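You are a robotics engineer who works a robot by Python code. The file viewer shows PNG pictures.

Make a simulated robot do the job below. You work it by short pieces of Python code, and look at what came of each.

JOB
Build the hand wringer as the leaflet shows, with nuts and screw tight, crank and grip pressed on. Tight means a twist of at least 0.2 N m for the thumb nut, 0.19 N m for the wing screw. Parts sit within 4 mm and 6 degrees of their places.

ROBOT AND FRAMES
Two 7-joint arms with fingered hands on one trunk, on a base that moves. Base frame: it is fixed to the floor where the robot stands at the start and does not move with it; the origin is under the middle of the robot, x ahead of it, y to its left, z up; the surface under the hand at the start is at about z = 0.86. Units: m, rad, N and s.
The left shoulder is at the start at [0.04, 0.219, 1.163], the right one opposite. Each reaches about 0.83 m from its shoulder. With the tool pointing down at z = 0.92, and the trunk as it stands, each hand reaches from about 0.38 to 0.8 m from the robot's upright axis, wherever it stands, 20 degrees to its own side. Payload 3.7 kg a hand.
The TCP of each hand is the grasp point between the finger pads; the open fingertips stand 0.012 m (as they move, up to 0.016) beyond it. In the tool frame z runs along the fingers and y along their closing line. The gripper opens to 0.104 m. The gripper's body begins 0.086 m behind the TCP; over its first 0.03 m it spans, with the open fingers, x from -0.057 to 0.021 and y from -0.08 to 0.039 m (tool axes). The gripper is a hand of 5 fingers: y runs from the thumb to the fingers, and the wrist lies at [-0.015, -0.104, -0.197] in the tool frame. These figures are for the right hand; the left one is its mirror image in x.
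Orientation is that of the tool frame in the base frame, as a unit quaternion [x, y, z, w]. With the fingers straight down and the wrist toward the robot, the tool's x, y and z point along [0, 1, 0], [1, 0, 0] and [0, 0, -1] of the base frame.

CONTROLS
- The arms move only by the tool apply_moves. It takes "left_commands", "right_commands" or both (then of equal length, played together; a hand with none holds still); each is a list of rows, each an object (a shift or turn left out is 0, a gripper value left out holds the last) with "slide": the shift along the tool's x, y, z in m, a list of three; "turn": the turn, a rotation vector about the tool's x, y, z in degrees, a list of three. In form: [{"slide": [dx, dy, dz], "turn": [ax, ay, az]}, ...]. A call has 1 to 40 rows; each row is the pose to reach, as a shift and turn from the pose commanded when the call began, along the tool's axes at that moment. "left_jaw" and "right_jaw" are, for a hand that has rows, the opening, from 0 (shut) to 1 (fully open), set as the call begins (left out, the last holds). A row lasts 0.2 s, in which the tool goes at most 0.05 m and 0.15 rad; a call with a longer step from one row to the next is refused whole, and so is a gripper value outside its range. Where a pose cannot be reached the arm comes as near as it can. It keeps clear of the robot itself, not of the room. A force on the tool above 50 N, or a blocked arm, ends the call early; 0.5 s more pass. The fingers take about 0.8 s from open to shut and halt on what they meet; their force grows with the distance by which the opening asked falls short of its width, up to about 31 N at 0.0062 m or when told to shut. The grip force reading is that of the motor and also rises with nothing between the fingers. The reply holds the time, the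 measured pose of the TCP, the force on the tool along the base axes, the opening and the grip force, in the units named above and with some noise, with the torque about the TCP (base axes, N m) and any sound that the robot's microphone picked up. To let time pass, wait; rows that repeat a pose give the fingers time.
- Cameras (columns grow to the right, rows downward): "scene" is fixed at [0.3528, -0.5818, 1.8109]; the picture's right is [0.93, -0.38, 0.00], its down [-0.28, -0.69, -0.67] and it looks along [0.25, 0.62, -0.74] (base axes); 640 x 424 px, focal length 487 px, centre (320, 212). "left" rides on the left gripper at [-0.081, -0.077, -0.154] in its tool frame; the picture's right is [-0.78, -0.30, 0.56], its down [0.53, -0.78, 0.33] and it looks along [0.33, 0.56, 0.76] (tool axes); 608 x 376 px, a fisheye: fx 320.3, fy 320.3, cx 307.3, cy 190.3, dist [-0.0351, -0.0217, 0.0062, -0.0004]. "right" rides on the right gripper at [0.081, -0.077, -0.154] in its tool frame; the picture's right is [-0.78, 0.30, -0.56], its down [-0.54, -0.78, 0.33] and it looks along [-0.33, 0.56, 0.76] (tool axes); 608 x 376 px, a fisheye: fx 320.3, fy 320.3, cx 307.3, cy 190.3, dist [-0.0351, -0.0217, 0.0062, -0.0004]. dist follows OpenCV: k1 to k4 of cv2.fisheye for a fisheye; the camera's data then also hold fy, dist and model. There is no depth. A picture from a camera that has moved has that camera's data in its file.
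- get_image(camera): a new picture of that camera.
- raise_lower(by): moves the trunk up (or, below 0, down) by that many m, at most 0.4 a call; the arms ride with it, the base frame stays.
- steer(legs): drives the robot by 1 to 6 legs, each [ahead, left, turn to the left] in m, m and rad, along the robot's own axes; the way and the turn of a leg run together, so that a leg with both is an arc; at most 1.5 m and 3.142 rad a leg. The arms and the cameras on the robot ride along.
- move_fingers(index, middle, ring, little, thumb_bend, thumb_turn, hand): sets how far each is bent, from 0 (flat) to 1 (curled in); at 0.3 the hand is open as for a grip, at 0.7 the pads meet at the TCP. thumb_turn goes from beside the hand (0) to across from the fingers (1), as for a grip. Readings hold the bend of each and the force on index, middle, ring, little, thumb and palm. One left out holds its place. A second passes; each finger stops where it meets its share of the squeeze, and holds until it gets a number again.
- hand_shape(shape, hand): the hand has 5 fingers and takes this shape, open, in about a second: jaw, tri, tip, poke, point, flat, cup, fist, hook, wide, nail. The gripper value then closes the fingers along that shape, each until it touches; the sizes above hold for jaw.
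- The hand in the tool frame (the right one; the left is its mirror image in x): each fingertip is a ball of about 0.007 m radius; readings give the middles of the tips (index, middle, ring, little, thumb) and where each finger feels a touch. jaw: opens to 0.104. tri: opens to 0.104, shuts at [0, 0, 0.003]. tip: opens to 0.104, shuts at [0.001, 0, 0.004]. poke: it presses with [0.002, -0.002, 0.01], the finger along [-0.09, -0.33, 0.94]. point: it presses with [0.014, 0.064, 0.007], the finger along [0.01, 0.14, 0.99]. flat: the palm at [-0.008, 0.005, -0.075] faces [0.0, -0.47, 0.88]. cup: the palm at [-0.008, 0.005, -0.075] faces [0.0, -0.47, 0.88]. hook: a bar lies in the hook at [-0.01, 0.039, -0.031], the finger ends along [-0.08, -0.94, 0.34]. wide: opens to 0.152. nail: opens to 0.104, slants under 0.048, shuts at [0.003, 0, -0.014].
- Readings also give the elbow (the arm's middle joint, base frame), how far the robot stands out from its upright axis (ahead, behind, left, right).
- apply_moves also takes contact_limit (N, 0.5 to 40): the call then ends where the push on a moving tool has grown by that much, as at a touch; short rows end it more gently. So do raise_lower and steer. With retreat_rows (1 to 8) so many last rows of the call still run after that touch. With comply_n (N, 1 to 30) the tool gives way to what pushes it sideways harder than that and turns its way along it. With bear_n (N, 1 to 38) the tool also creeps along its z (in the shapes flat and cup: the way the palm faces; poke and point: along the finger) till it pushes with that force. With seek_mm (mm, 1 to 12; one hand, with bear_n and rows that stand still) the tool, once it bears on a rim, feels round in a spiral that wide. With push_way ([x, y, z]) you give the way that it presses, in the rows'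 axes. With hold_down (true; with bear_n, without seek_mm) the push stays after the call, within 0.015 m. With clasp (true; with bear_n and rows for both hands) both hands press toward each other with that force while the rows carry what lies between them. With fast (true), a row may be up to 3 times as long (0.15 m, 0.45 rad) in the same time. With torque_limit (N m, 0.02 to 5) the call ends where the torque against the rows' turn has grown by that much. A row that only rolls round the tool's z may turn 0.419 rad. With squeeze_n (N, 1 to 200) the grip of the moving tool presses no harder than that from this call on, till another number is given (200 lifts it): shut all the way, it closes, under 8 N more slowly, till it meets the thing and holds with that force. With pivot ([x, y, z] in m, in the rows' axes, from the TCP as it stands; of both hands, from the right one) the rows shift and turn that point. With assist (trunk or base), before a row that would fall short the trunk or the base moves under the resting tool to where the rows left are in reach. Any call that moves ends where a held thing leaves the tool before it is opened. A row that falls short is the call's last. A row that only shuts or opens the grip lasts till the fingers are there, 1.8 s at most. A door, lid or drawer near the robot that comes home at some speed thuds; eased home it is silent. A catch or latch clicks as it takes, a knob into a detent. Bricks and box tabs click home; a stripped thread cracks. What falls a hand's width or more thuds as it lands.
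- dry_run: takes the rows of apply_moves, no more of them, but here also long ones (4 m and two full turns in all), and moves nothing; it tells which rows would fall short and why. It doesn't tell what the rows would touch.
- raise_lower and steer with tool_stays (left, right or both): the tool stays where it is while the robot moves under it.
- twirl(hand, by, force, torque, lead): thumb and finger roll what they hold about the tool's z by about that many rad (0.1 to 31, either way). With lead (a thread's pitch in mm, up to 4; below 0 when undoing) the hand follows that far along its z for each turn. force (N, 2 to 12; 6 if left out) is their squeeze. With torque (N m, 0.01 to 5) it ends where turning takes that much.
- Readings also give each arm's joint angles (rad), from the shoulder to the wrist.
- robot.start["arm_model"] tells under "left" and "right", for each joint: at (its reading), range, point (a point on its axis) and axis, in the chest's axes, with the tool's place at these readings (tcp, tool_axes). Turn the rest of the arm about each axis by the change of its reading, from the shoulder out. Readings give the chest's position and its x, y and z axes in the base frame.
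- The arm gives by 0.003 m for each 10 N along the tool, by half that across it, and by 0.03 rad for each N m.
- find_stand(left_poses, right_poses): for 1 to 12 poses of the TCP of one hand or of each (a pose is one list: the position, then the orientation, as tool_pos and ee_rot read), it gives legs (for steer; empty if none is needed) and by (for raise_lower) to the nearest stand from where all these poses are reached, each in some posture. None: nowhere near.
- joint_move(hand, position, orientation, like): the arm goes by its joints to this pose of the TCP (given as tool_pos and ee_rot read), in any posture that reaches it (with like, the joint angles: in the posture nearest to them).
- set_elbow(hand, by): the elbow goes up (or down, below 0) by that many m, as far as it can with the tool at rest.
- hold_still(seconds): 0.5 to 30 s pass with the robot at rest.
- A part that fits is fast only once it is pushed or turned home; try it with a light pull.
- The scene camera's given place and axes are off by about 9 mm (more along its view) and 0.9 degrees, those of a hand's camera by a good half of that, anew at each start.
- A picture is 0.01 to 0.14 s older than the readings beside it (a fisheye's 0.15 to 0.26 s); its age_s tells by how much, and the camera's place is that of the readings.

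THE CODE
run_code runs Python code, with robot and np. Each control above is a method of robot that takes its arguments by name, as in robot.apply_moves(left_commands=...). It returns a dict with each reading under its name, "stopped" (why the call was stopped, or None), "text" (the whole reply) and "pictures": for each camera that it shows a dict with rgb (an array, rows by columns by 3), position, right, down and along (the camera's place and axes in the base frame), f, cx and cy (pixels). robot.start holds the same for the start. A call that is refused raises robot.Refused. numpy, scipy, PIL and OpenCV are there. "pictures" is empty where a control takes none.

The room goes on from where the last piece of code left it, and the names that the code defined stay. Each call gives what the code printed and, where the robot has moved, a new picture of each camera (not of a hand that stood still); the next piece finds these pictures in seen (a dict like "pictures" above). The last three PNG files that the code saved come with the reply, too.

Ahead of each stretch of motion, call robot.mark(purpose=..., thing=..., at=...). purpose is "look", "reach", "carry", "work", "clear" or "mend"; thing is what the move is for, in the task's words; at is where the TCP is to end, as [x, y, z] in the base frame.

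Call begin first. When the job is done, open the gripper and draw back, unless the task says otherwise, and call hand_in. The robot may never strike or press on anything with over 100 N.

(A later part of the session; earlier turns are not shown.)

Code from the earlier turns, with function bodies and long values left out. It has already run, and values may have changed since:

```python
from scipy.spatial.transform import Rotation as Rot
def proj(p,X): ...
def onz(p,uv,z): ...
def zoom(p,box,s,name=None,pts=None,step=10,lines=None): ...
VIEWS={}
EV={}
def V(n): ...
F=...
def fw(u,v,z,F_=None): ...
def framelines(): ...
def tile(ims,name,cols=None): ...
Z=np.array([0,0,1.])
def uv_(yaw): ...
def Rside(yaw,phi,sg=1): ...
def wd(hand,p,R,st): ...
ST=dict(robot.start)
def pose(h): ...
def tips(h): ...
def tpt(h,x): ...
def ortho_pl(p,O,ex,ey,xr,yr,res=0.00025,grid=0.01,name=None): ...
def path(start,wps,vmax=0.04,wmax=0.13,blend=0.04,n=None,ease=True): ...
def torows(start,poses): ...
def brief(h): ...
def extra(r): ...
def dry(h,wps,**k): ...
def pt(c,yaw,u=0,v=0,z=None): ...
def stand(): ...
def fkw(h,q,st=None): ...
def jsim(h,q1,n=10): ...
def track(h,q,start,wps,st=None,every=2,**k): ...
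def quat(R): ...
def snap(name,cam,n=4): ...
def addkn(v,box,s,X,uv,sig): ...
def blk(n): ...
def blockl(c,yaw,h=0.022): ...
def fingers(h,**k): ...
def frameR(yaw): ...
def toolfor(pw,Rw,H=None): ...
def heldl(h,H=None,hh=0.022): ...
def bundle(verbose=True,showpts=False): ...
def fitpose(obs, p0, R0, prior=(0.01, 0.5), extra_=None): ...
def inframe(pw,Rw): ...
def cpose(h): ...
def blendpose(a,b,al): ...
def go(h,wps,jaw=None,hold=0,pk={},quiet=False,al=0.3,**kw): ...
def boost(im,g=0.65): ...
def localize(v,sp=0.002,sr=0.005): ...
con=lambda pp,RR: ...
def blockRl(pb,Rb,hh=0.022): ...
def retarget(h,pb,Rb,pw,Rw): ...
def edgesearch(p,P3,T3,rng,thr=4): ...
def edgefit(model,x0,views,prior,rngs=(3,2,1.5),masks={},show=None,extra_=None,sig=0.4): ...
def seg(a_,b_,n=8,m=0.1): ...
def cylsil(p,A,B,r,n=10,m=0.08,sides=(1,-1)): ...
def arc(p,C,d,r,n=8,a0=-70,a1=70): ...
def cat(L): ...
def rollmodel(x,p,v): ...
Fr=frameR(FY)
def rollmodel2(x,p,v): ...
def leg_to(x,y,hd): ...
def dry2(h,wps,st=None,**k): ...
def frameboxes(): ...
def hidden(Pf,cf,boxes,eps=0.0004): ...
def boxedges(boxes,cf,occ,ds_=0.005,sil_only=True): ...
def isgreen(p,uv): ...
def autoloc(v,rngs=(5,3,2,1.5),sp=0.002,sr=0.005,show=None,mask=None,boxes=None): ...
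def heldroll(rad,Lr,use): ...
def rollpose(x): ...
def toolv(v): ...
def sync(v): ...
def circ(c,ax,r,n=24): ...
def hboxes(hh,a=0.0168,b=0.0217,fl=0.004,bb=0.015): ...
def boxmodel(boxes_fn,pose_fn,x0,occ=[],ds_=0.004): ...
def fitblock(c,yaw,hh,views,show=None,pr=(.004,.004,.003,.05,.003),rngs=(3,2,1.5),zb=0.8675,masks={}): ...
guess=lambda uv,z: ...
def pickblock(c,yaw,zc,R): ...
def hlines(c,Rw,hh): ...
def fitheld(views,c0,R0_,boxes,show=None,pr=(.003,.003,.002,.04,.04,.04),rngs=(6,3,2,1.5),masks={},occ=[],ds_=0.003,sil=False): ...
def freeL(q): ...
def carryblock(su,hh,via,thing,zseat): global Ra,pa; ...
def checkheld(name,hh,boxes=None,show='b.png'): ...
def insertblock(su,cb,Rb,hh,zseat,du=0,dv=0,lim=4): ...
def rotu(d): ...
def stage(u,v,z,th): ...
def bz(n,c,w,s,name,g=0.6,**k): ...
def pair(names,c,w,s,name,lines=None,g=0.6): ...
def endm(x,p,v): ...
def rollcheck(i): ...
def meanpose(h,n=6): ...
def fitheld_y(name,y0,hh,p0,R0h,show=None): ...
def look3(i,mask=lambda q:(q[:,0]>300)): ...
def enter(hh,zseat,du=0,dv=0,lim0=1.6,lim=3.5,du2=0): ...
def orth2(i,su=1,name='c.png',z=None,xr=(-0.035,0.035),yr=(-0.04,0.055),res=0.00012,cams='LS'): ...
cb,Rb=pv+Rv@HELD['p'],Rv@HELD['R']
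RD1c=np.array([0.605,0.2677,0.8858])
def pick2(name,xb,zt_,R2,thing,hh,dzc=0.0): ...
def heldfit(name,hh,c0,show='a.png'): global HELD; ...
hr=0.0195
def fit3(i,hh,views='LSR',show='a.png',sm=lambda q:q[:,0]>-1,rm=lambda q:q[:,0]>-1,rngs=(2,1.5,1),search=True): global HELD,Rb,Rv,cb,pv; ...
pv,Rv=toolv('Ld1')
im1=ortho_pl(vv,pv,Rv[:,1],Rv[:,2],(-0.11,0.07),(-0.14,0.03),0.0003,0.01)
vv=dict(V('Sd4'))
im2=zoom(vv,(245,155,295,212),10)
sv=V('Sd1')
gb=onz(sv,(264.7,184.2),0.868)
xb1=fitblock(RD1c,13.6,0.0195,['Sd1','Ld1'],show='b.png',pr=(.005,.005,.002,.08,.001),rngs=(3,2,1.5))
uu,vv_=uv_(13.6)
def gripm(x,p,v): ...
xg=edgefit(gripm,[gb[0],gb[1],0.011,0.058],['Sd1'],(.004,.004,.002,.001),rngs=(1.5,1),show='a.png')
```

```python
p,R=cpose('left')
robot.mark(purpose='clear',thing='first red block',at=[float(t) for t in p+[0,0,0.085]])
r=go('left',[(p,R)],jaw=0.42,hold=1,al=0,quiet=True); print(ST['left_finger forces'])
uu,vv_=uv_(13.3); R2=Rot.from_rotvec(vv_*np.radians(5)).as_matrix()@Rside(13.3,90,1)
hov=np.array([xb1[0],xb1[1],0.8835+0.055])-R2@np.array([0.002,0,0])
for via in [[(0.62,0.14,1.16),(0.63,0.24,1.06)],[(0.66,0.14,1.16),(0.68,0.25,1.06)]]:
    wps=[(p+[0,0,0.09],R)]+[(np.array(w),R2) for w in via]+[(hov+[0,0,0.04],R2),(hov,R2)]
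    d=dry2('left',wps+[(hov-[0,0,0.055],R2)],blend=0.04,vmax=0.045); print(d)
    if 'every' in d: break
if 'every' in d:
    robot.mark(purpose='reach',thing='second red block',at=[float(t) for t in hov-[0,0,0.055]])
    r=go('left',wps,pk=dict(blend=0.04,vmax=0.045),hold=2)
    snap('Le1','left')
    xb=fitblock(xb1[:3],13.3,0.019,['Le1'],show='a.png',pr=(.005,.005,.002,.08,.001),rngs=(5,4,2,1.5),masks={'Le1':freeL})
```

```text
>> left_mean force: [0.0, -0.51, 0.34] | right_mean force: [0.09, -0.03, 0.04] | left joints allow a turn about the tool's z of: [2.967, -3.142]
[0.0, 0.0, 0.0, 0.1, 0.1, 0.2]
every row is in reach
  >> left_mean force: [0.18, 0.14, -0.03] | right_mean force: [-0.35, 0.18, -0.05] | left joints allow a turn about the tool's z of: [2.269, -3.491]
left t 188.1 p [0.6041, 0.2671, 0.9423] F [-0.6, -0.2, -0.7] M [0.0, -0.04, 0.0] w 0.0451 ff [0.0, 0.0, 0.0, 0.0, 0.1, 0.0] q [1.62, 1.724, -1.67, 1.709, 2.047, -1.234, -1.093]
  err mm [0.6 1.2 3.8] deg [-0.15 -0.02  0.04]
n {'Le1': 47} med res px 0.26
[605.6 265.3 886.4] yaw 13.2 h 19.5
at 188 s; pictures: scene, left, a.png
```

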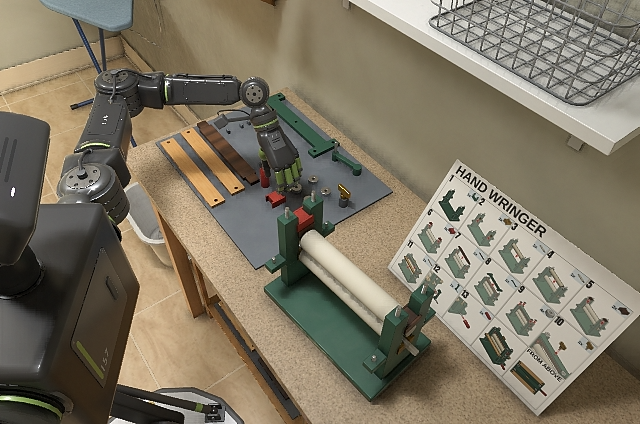

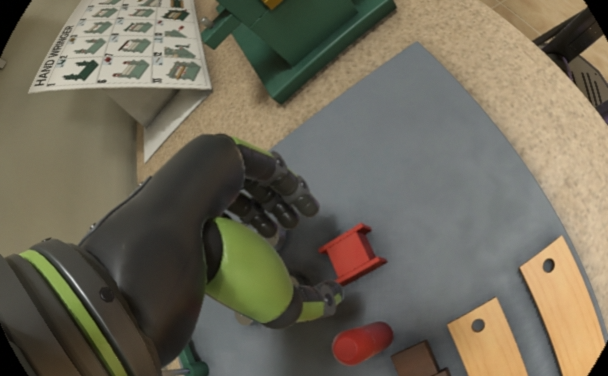

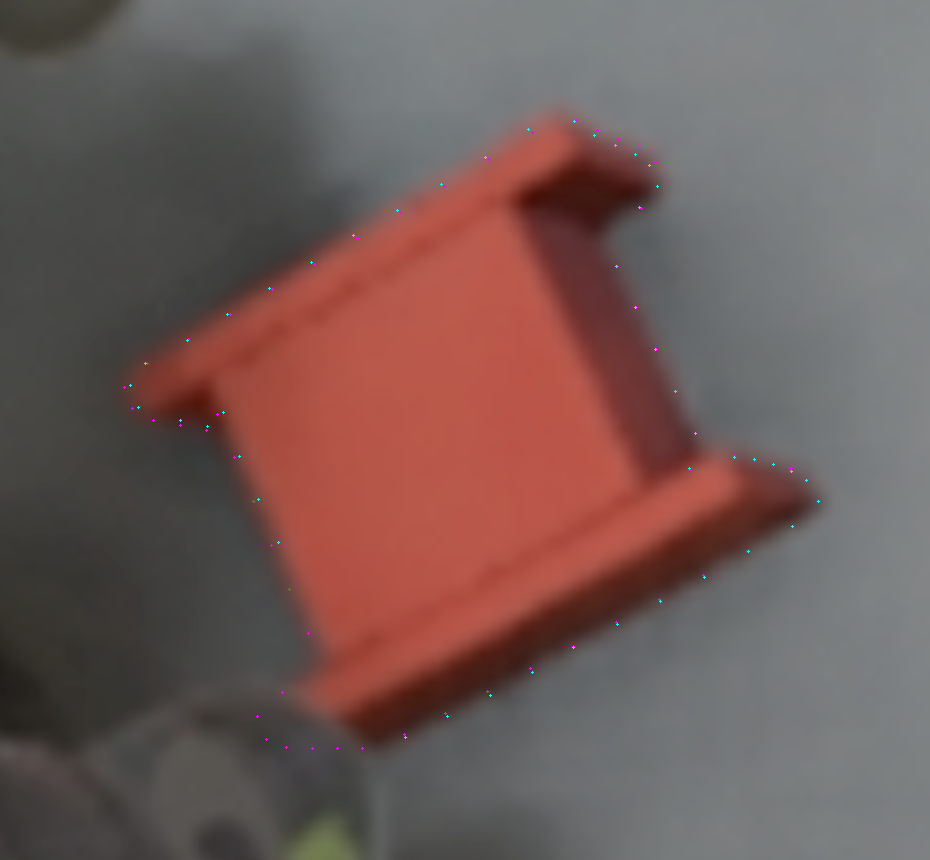

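```python
snap('Se1','scene',6); EV['Se1']=EV['S14'].copy()
def gripm2(x,p,v):
    A=np.array([x[0],x[1],0.868]); B=A+[0,0,x[3]]
    t=np.radians(np.linspace(0,360,20,endpoint=False))[:,None]; w=p['position']-A; w[2]=0; w/=np.linalg.norm(w)
    a1=arc(p,A,Z,x[2]); P2,T2=arc(p,B,Z,-x[4],a0=-60,a1=60)
    return cat(cylsil(p,A,B-[0,0,0.004],x[2],8)+[a1,(P2,T2)])
xg=edgefit(gripm2,[0.5977,0.334,0.0115,0.06,0.0105],['Le1'],(.003,.003,.001,.004,.002),rngs=(4,2,1),show='a.png'); print(xg)
print('grip rel block u,v',(xg[:2]-xb[:2])@uu[:2],(xg[:2]-xb[:2])@vv_[:2])
vv=dict(V('Se1')); vv['rgb']=boost(vv['rgb'],0.7); zoom(vv,(240,130,310,212),11,'b.png')
```

```text
n {'Le1': 27} med res px 0.15
[0.599  0.333  0.0118 0.0577 0.0113]
grip rel block u,v -0.06745054095274836 0.009161188086624573
at 188 s; pictures: a.png, b.png
```

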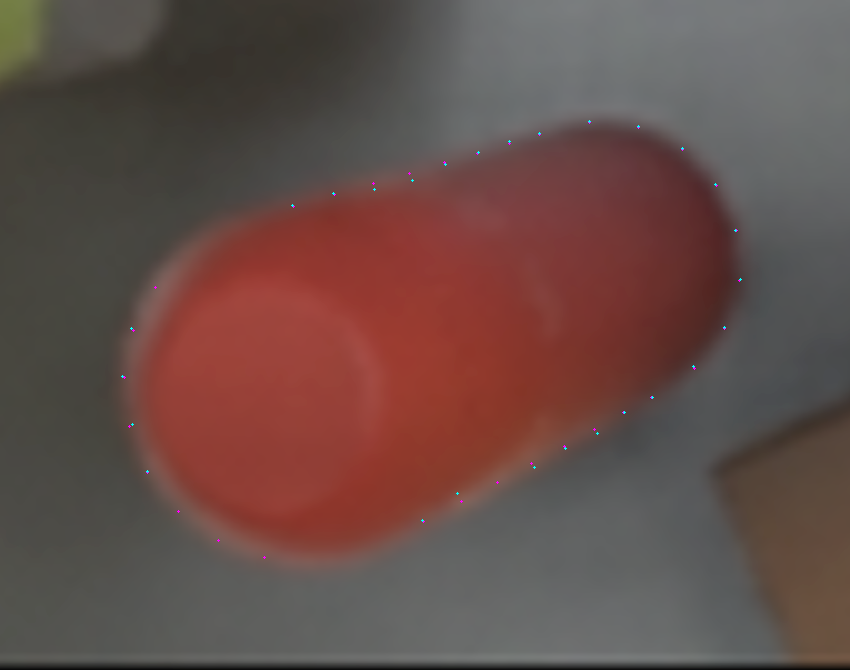

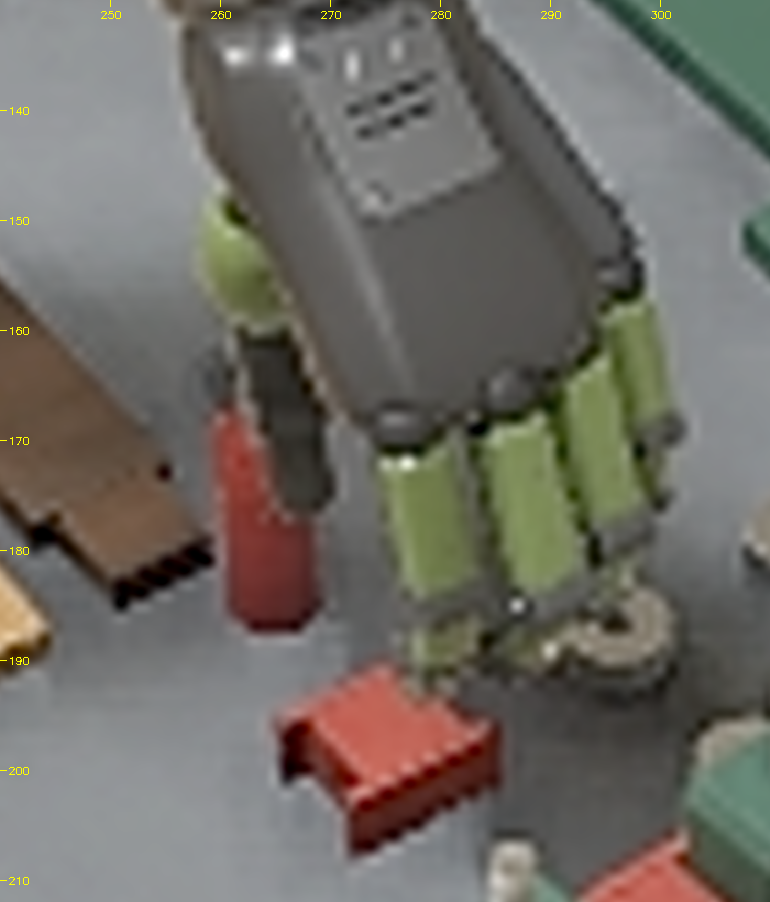

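```python
pv,Rv=toolv('Le1'); g_=np.array([xb[0],xb[1],0.885])-R2@np.array([0.002,0,0])
pt_,Rt_=retarget('left',pv,Rv,g_,R2); pt_=0.5*(pt_+g_); pt_[2]=0.8855; print(pt_)
robot.mark(purpose='reach',thing='second red block',at=[float(t) for t in g_])
r=go('left',[(pt_,Rt_)],pk=dict(vmax=0.014),al=0)
if abs(ST['left_tool_pos'][2]-0.884)<0.0035:
    fingers('left',index=0.615,middle=0.615,ring=0.42,little=0.42,thumb_bend=0.64)
```

```text
[0.6043 0.2645 0.8855]
  >> left_touch: [[-0.0101, 0.0294, 0.0119], -, -, -, -] | left joints allow a turn about the tool's z of: [2.269, -3.491]
left t 189.6 p [0.6055, 0.2635, 0.8825] F [0.5, 1.7, 0.7] M [-0.02, 0.01, -0.02] w 0.045 ff [1.2, 0.0, 0.0, 0.0, 0.0, 0.0] q [1.527, 1.686, -1.777, 1.681, 2.082, -1.054, -1.192]
  err mm [ 1.2 -1.  -3. ] deg [-0.   -0.08  0.06]
  >> left_mean force: [0.16, -0.31, 2.24] | left_touch: [[-0.0068, 0.0197, 0.0059], [0.0116, 0.0169, 0.0052], -, -, [-0.0019, -0.0162, 0.0041]] | right_mean force: [0.02, 0.03, 0.22]
tips [[-0.0053, 0.0235, 0.0056], [0.0108, 0.0216, 0.0058], [0.0277, 0.0439, 0.0001], [0.0433, 0.0446, -0.0123], [-0.002, -0.0207, 0.0045]] bend [0.56, 0.59, 0.42, 0.44, 0.64, 1.0] w 0.0293 ff [3.9, 10.9, 0.0, 0.0, 14.4, 0.0] F [0.5, -0.9, 1.7]
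at 191 s; pictures: scene, left
```

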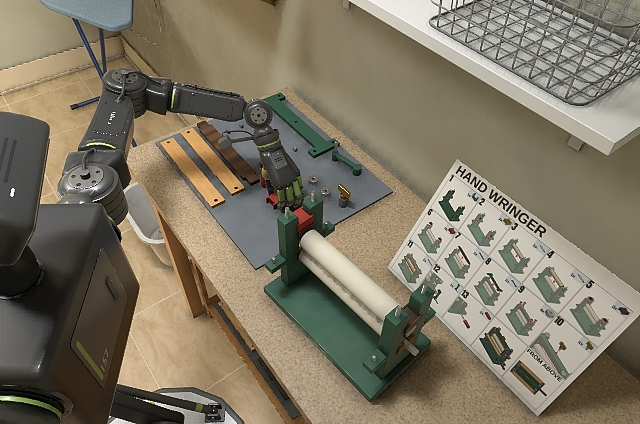

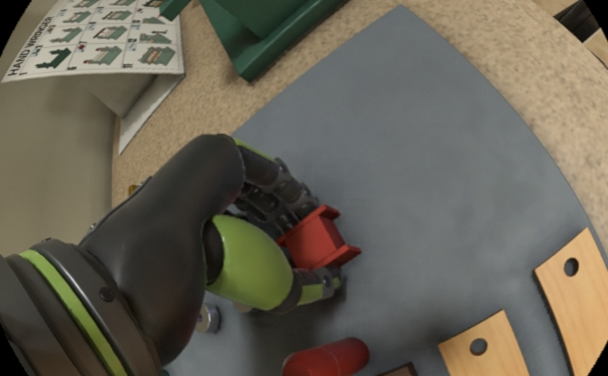

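```python
snap('Le2','left'); pv,Rv=toolv('Le2')
c,Rb=fitheld(['Le2'],np.array([xb[0],xb[1],0.8875])+0.002*uu,frameR(13.3-3),hboxes(0.0195),None,masks={'Le2':freeL},pr=(.003,.003,.002,.03,.03,.05),rngs=(4,3,2,1.5,1))
HELD=dict(p=Rv.T@(c-pv),R=Rv.T@Rb); print(HELD,c)
p,R=cpose('left'); pa,Ra=toolfor(fw(F['uc'],0.0005,F['zt']+0.009+hr),Fr)
for via in [[(0.66,0.24,1.05),(0.68,0.13,1.17)],[(0.72,0.25,1.05),(0.72,0.14,1.17)]]:
    wps=[(p+[0,0,0.075],R)]+[(np.array(w),Ra) for w in via]+[(fw(0,0.02,1.17),Ra),(pa+[0,0,0.045],Ra),(pa,Ra)]
    d=dry2('left',wps+[(pa-[0,0,0.05],Ra)],blend=0.04,vmax=0.045); print(d)
    if 'every' in d: break
if 'every' in d:
    robot.mark(purpose='carry',thing='second red block into right slot',at=[float(t) for t in toolfor(fw(F['uc'],0,1.053+hr),Fr)[0]])
    r=go('left',wps,pk=dict(blend=0.04,vmax=0.045),hold=2)
    look3('e3'); fit3('e3',hr,'LS',sm=lambda q:q[:,0]<418); 
    pair(['Re3'],cb-[0,0,0.01],22,15,'b.png',lines=hlines(cb,Rb,hr)+framelines()); orth2('e3',1)
```

```text
n {'Le2': 21} med res px 0.29
{'p': array([-0.0009,  0.0004, -0.0065]), 'R': array([[-0.088 ,  0.9917, -0.0938],
       [ 0.9948,  0.0826, -0.0597],
       [-0.0515, -0.0986, -0.9938]])} [0.6044 0.2626 0.8897]
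every row is in reach
  >> left_mean force: [-0.44, 0.03, -0.43] | left_touch: [[-0.0069, 0.0188, 0.0057], [0.0115, 0.0161, 0.0052], -, -, [-0.0014, -0.0158, 0.004]] | right_mean force: [-0.14, -0.09, 0.03] | left joints allow a turn about the tool's z of: [0.873, -2.094]
left t 195.8 p [0.6714, -0.235, 1.1118] F [0.0, -0.5, 1.4] M [-0.01, -0.04, -0.03] w 0.0293 ff [4.1, 10.2, 0.0, 0.0, 14.1, 0.0] q [1.838, 0.389, -1.525, 1.201, 1.806, -1.206, 0.065]
  err mm [ 0.2  0.9 -5. ] deg [ 0.43 -0.16 -0.11]
Le3 n 49 EV mm [-2.7  0.2  0. ] deg [ 0.07 -0.23  0.03] med px 0.17
Re3 n 111 EV mm [-2.2  0.4 -0. ] deg [ 0.09  0.05 -0.14] med px 0.15
Se3 n 128 EV mm [ 2.7 -1.1 -4.2] deg [0.12 0.03 0.16] med px 0.2
  in frame mm [ 138.3   -2.6 1120. ] rot u,v,z deg [ 0.5  0.3 -0.1]
coarse [68.959  0.001  0.003]
n {'Le3': 18, 'Se3': 31} med res px 0.41
  in frame mm [ 141.1   -0.8 1117.5] rot u,v,z deg [ 0.2 -0.5  2.7]
[ 0.9  3.5 -4.3] bottom 1.098
at 196 s; pictures: scene, left, a.png, b.png, c.png
```

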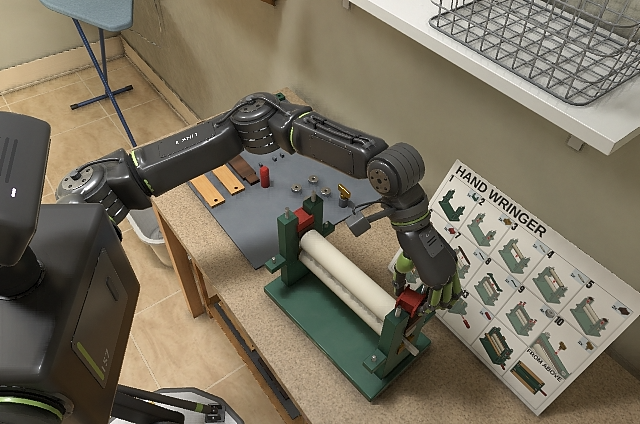

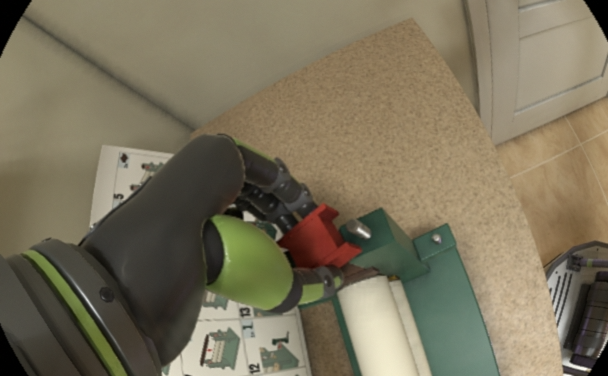

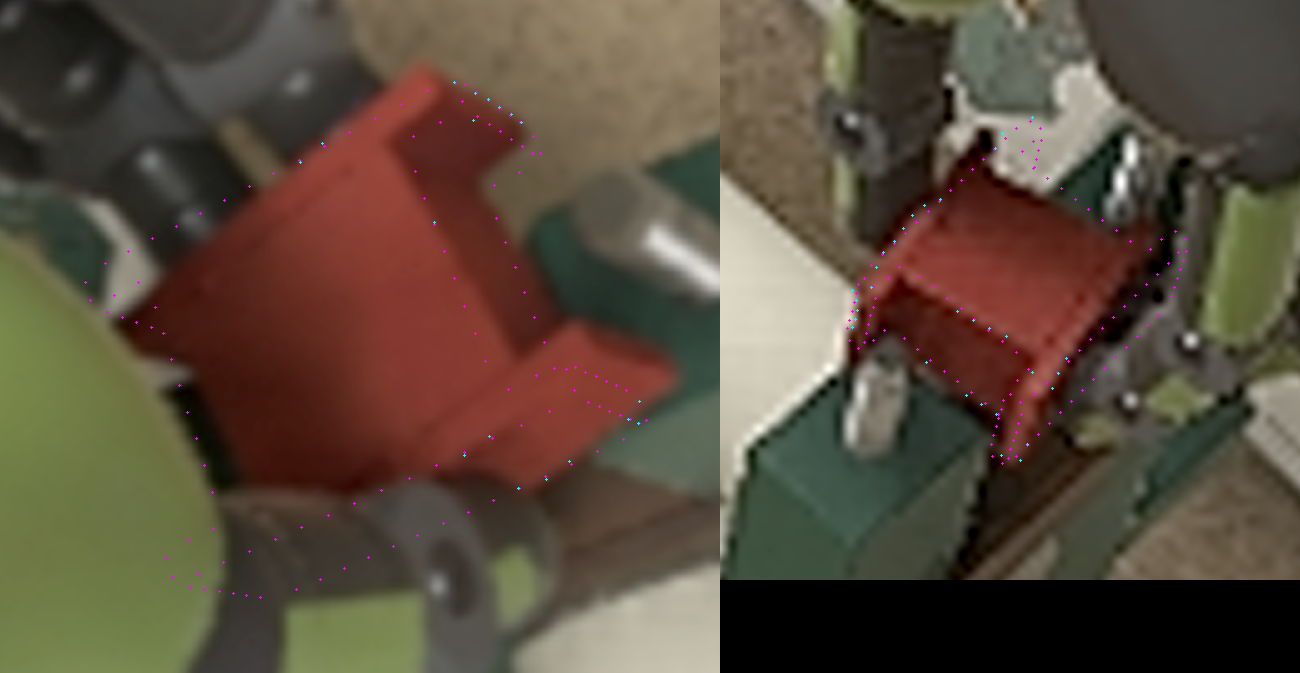

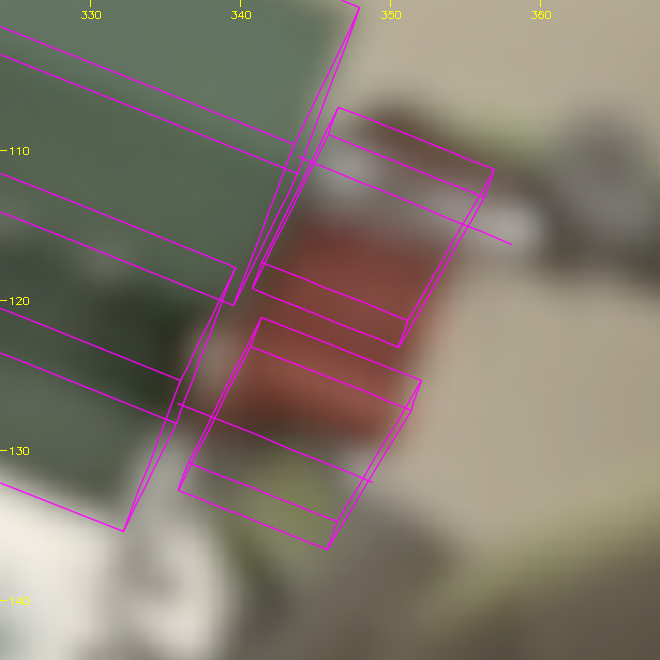

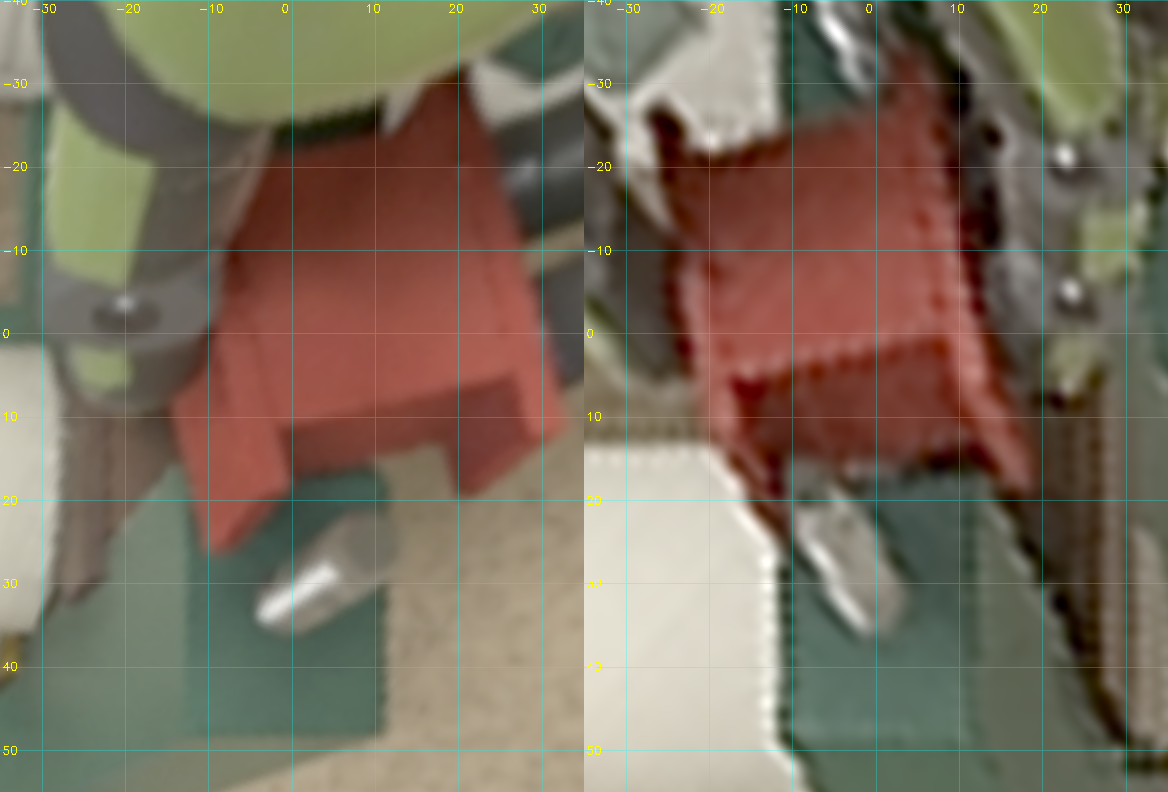

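```python
Rb=Rot.from_rotvec(Fr@np.radians([-2.5,0,13])).as_matrix()@Fr; cb=fw(0.140,-0.0015,1.119)
HELD=dict(p=Rv.T@(cb-pv),R=Rv.T@Rb)
fit3('e3',hr,'LS',sm=lambda q:q[:,0]<430,rngs=(3,2,1.5,1))
pair(['Re3'],cb-[0,0,0.01],22,15,'b.png',lines=hlines(cb,Rb,hr)+framelines())
```

```text
in frame mm [ 140.    -1.5 1119. ] rot u,v,z deg [-2.5 -0.  13. ]
coarse [108.5382  -0.0015  -0.001 ]
n {'Le3': 56, 'Se3': 78} med res px 0.15
  in frame mm [ 139.5   -2.2 1118. ] rot u,v,z deg [-3.5 -0.5 12.6]
[-0.4  1.7 -4.6] bottom 1.0985
at 196 s; pictures: a.png, b.png
```

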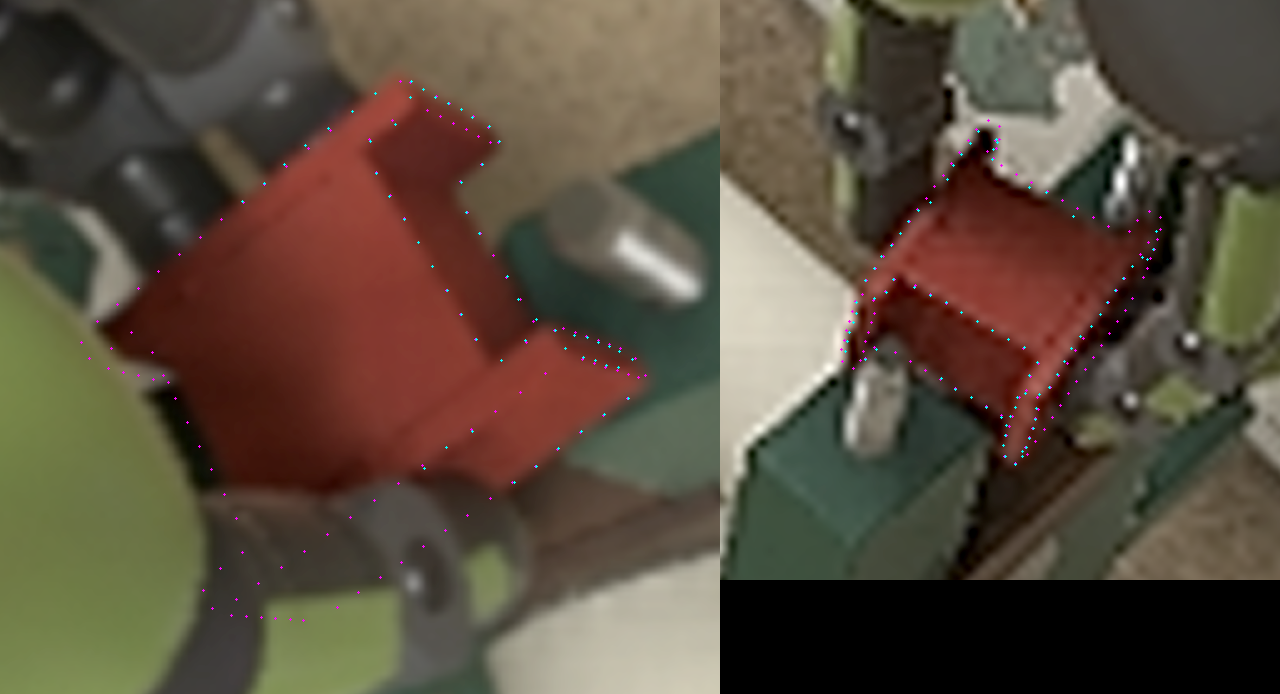

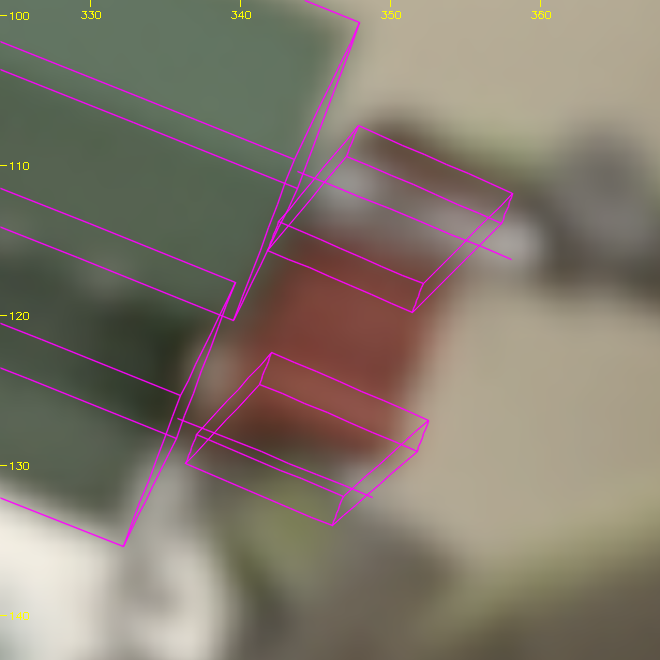

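```python
pt_,Rt_=retarget('left',cb,Rb,fw(F['uc']-0.0003,0.0,cb[2]-0.0005),Fr)
r=go('left',[(pt_,Rt_)],hold=3,al=0,pk=dict(wmax=0.1))
look3('e4'); fit3('e4',hr,'LS',sm=lambda q:q[:,0]<420); orth2('e4',1)
```

```text
>> left_mean force: [0.21, 0.04, -0.23] | left_touch: [[-0.0072, 0.0194, 0.0066], [0.0109, 0.0157, 0.0052], -, -, [-0.003, -0.0168, 0.0041]] | right_mean force: [-0.48, 0.17, -0.04] | left joints allow a turn about the tool's z of: [0.698, -2.269]
left t 197.3 p [0.6738, -0.237, 1.1117] F [-0.9, 0.0, -0.8] M [-0.03, 0.0, 0.0] w 0.0293 ff [3.9, 10.1, 0.0, 0.0, 14.1, 0.0] q [1.826, 0.346, -1.506, 1.108, 1.869, -1.258, -0.216]
  err mm [-0.4 -2.1  0.2] deg [0.03 0.12 0.38]
Le4 n 50 EV mm [-0.3  0.4 -4.9] deg [ 0.08  0.06 -0.09] med px 0.23
Re4 n 111 EV mm [-1.2  1.1 -0.5] deg [ 0.12  0.06 -0.09] med px 0.13
Se4 n 128 EV mm [ 3.4 -0.9 -4.2] deg [0.11 0.05 0.2 ] med px 0.19
  in frame mm [ 141.7    1.4 1112.2] rot u,v,z deg [-0.2  0.2  0.3]
coarse [113.2244  -0.0005  -0.    ]
n {'Le4': 55, 'Se4': 70} med res px 0.27
  in frame mm [ 140.4    0.6 1115. ] rot u,v,z deg [-0.2  0.7  0.8]
[-1.4  0.3 -7.3] bottom 1.0955
at 197 s; pictures: scene, left, a.png, c.png
```

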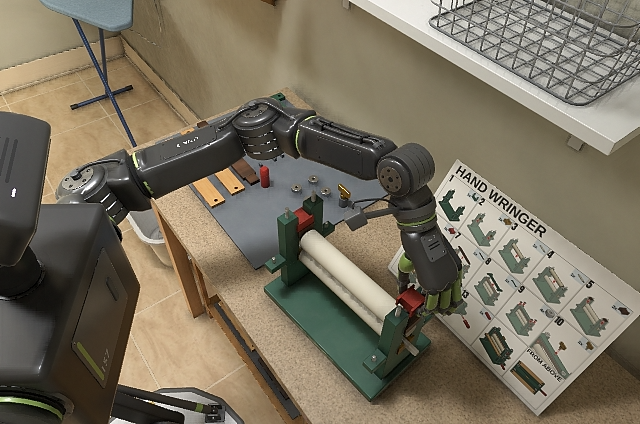

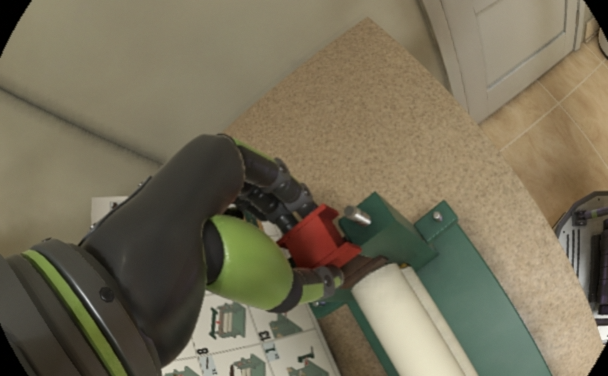

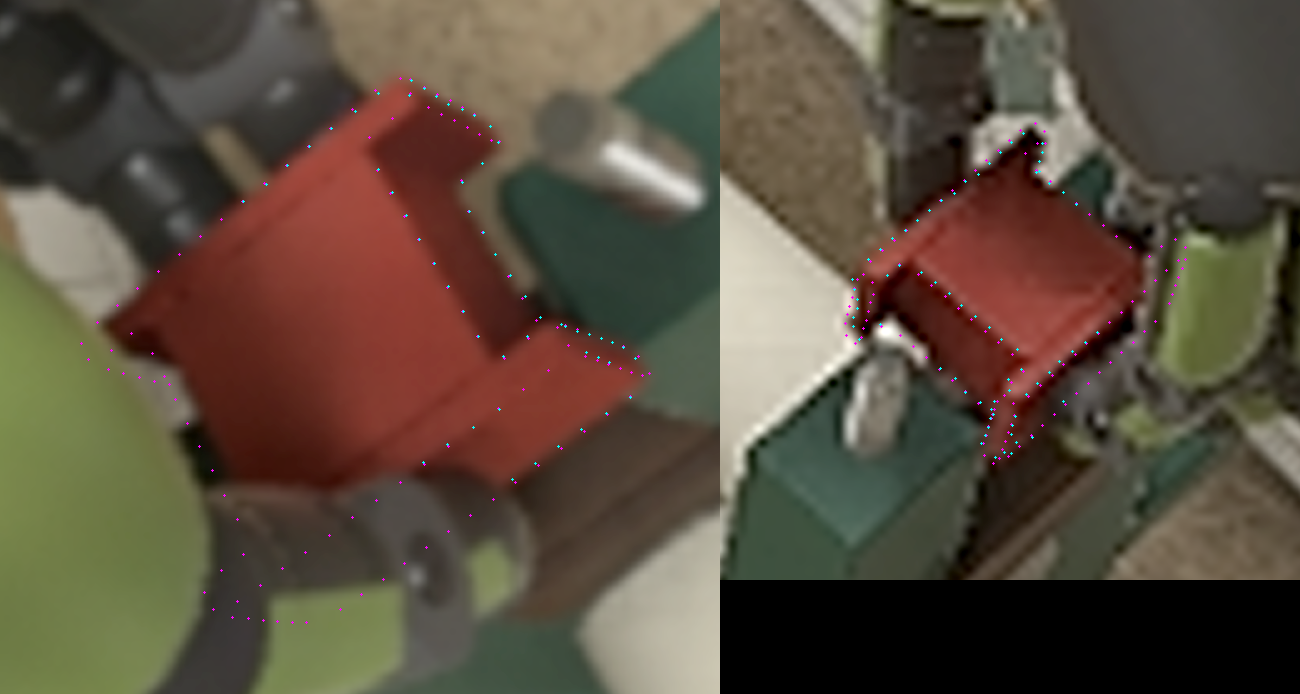

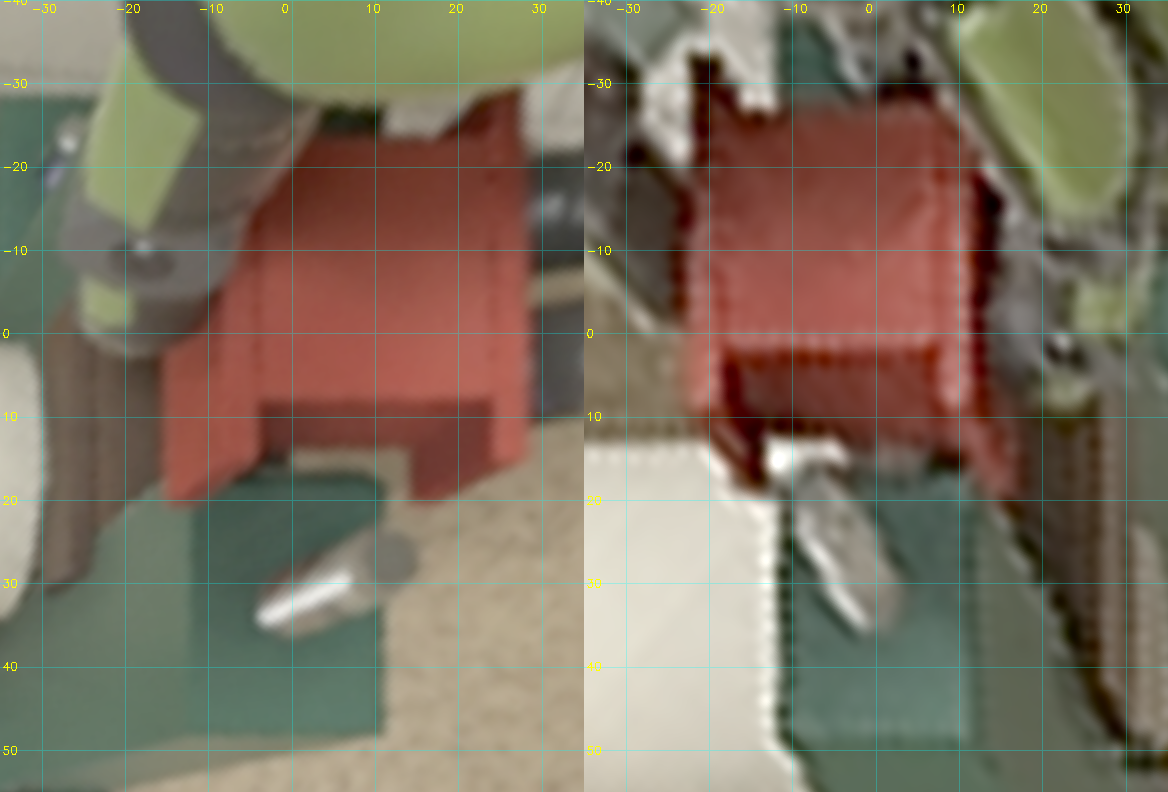

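```python
cb=cb+[0,0,0.0015]
r=enter(hr,1.053,du=-0.0007,dv=-0.0004,lim0=2.0)
```

```text
>> left_touch: [[-0.0069, 0.018, 0.0063], [0.0105, 0.0165, 0.0048], -, -, [-0.0027, -0.0152, 0.0042]] | left joints allow a turn about the tool's z of: [0.698, -2.269]
STOPPED: stopped in row 10 (left hand): the force on the tool changed by as much as was asked; the commanded pose now lies on the row's line, as far along as the tool got
  >> left_touch: [[-0.0063, 0.0193, 0.0067], [0.0107, 0.0161, 0.0051], -, -, [-0.0019, -0.0156, 0.0037]] | left joints allow a turn about the tool's z of: [0.698, -2.443] | stopped in row 10 (left hand): the force on the tool changed by as much as was asked; the commanded pose now lies on the row's line, as far along as the tool got
left t 201.3 p [0.673, -0.2361, 1.0704] F [-1.4, -0.2, 1.7] M [0.01, -0.01, -0.03] w 0.0293 ff [3.8, 10.3, 0.1, 0.0, 14.4, 0.0] q [1.751, 0.374, -1.517, 1.175, 1.817, -1.192, -0.199]
  err mm [-0.6 -1.7  4.9] deg [0.02 0.24 0.39]
block bottom z 1.0557 F [-0.3 -1.4  1.7] tcp [ 139.9    2.4 1070.4]
at 201 s; pictures: scene, left
```

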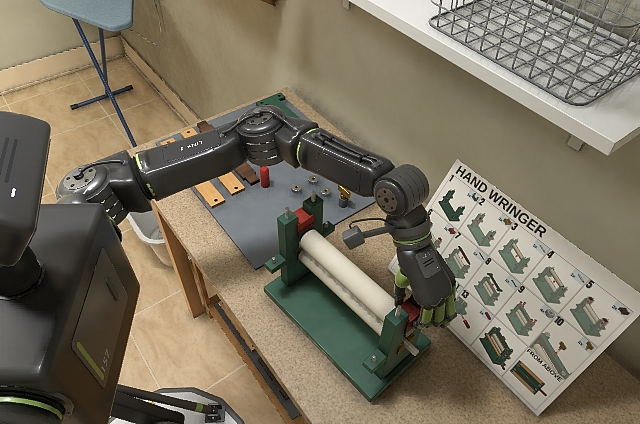

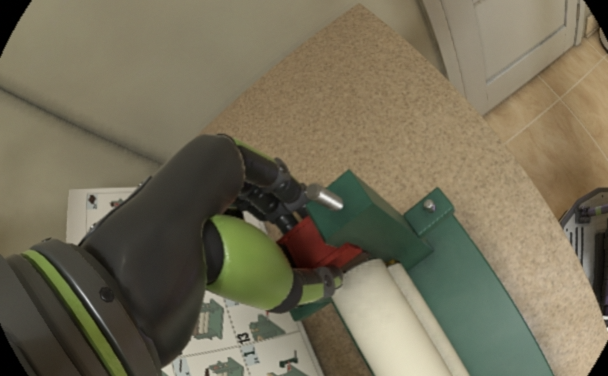

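```python
ut,vt=uv_(13.8)
O=np.array([0,0,0.880])
ims=[]
for n in ['S0','Se1']:
    vv=dict(V(n)); vv['rgb']=boost(vv['rgb'],0.7)
    ims.append(ortho_pl(vv,O,vt,-ut,(0.46,0.92),(0.10,0.56),0.00066,0.02))
tile(ims,'a.png')
for n in ['L4','L5','L17','L18','L19','L0']:
    print(n,np.round(proj(V(n),(O+0.627*vt-0.34*ut)[None])[0]),np.round(V(n)['position'],2))
```

```text
L4 [450. 471.] [0.27 0.27 0.91]
L5 [418. 489.] [0.28 0.28 0.88]
L17 [185. 374.] [ 0.53 -0.23  1.28]
L18 [141. 364.] [ 0.53 -0.22  1.15]
L19 [395. 515.] [0.45 0.31 1.09]
L0 [324. 241.] [0.32 0.28 1.31]
at 201 s; pictures: a.png
```

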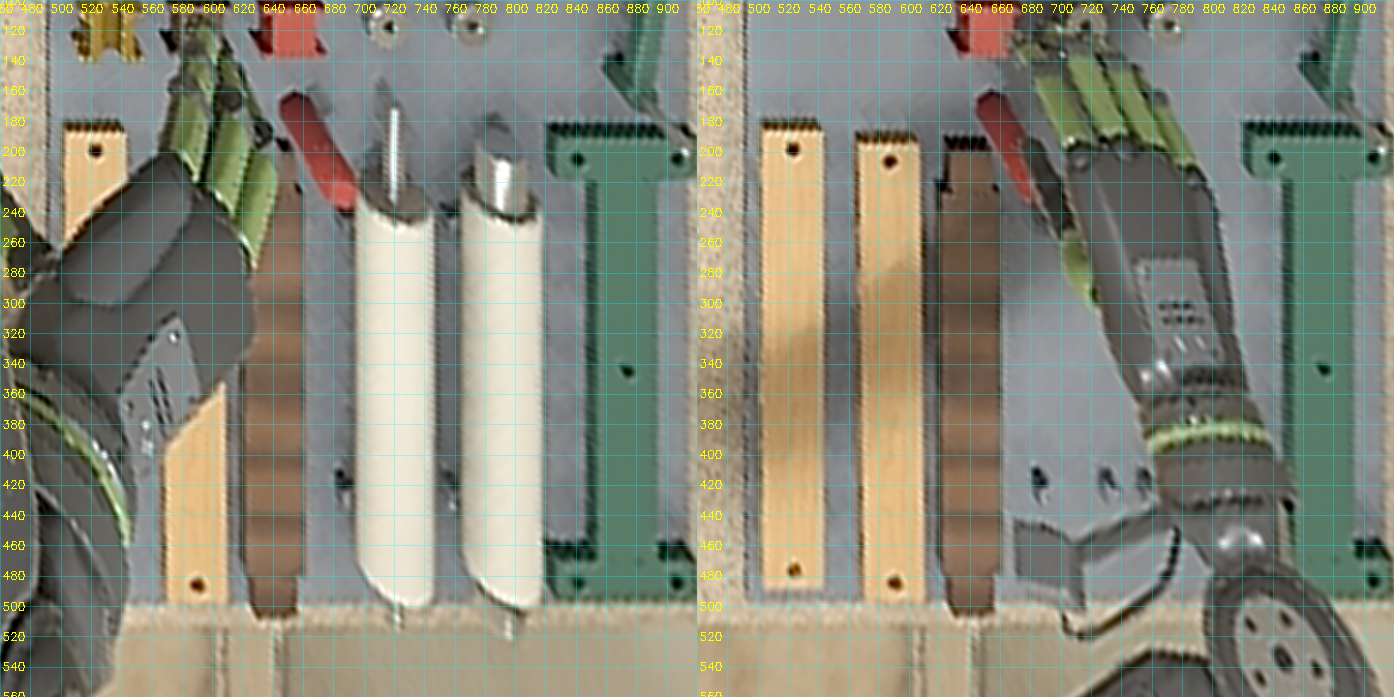

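```python
cW=O+0.64*vt-0.352*ut
for n in VIEWS:
    q=proj(V(n),np.array([cW,cW+0.15*ut,cW-0.15*ut])); H_,W_=V(n)['rgb'].shape[:2]
    if n[0]!='S' and ((q[:,0]>0)&(q[:,0]<W_)&(q[:,1]>0)&(q[:,1]<H_)).sum()>=2: print(n,np.round(q).astype(int).tolist(),np.round(V(n)['position'],2),round(np.linalg.norm(V(n)['position']-cW),2))
vv=dict(V('Se1')); vv['rgb']=boost(vv['rgb'],0.7); zoom(vv,(150,110,280,215),8,'a.png')
vv=dict(V('Le1')); vv['rgb']=boost(vv['rgb'],0.7); zoom(vv,(370,220,608,376),5,'b.png')
```

```text
R0 [[18, 66], [77, 90], [-24, 50]] [0.34 0.11 1.32] 0.62
L0 [[315, 240], [380, 175], [257, 294]] [0.32 0.28 1.31] 0.53
R2 [[310, 99], [277, 168], [333, 55]] [0.3  0.04 0.93] 0.52
L2 [[315, 241], [381, 176], [258, 295]] [0.32 0.29 1.31] 0.53
R3 [[346, 94], [320, 166], [362, 50]] [0.34 0.05 0.88] 0.49
L3 [[315, 241], [381, 176], [258, 295]] [0.32 0.29 1.31] 0.53
R4 [[347, 95], [320, 170], [363, 50]] [0.34 0.06 0.88] 0.48
R8 [[339, 4], [328, 17], [348, -5]] [ 0.53 -0.38  0.96] 0.88
R9 [[294, 35], [278, 51], [307, 23]] [ 0.38 -0.51  1.07] 1.03
R10 [[294, 36], [278, 52], [306, 23]] [ 0.38 -0.51  1.07] 1.03
R11 [[294, 36], [278, 52], [306, 23]] [ 0.38 -0.51  1.07] 1.03
R12 [[294, 36], [278, 52], [306, 23]] [ 0.38 -0.51  1.07] 1.03
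R13 [[294, 35], [278, 51], [306, 23]] [ 0.38 -0.51  1.07] 1.03
L10 [[386, 359], [548, 268], [259, 397]] [0.53 0.39 1.13] 0.28
R14 [[294, 35], [278, 51], [307, 23]] [ 0.38 -0.5   1.07] 1.03
L11 [[387, 362], [549, 271], [260, 401]] [0.53 0.39 1.13] 0.28
L13 [[179, 374], [215, 370], [153, 376]] [ 0.54 -0.23  1.28] 0.83
L14 [[154, 353], [181, 344], [135, 358]] [ 0.55 -0.24  1.15] 0.78
L15 [[140, 351], [164, 342], [123, 357]] [ 0.55 -0.24  1.11] 0.77
L17 [[183, 370], [219, 365], [157, 373]] [ 0.53 -0.23  1.28] 0.83
L18 [[139, 359], [169, 352], [119, 364]] [ 0.53 -0.22  1.15] 0.77
Lb10 [[126, 333], [156, 322], [106, 340]] [ 0.58 -0.2   1.19] 0.76
Lb11 [[127, 332], [157, 322], [107, 339]] [ 0.58 -0.21  1.19] 0.77
Lb12 [[127, 332], [157, 322], [107, 339]] [ 0.58 -0.21  1.19] 0.77
Lb13 [[128, 333], [157, 322], [108, 340]] [ 0.58 -0.21  1.19] 0.77
at 201 s; pictures: a.png, b.png
```

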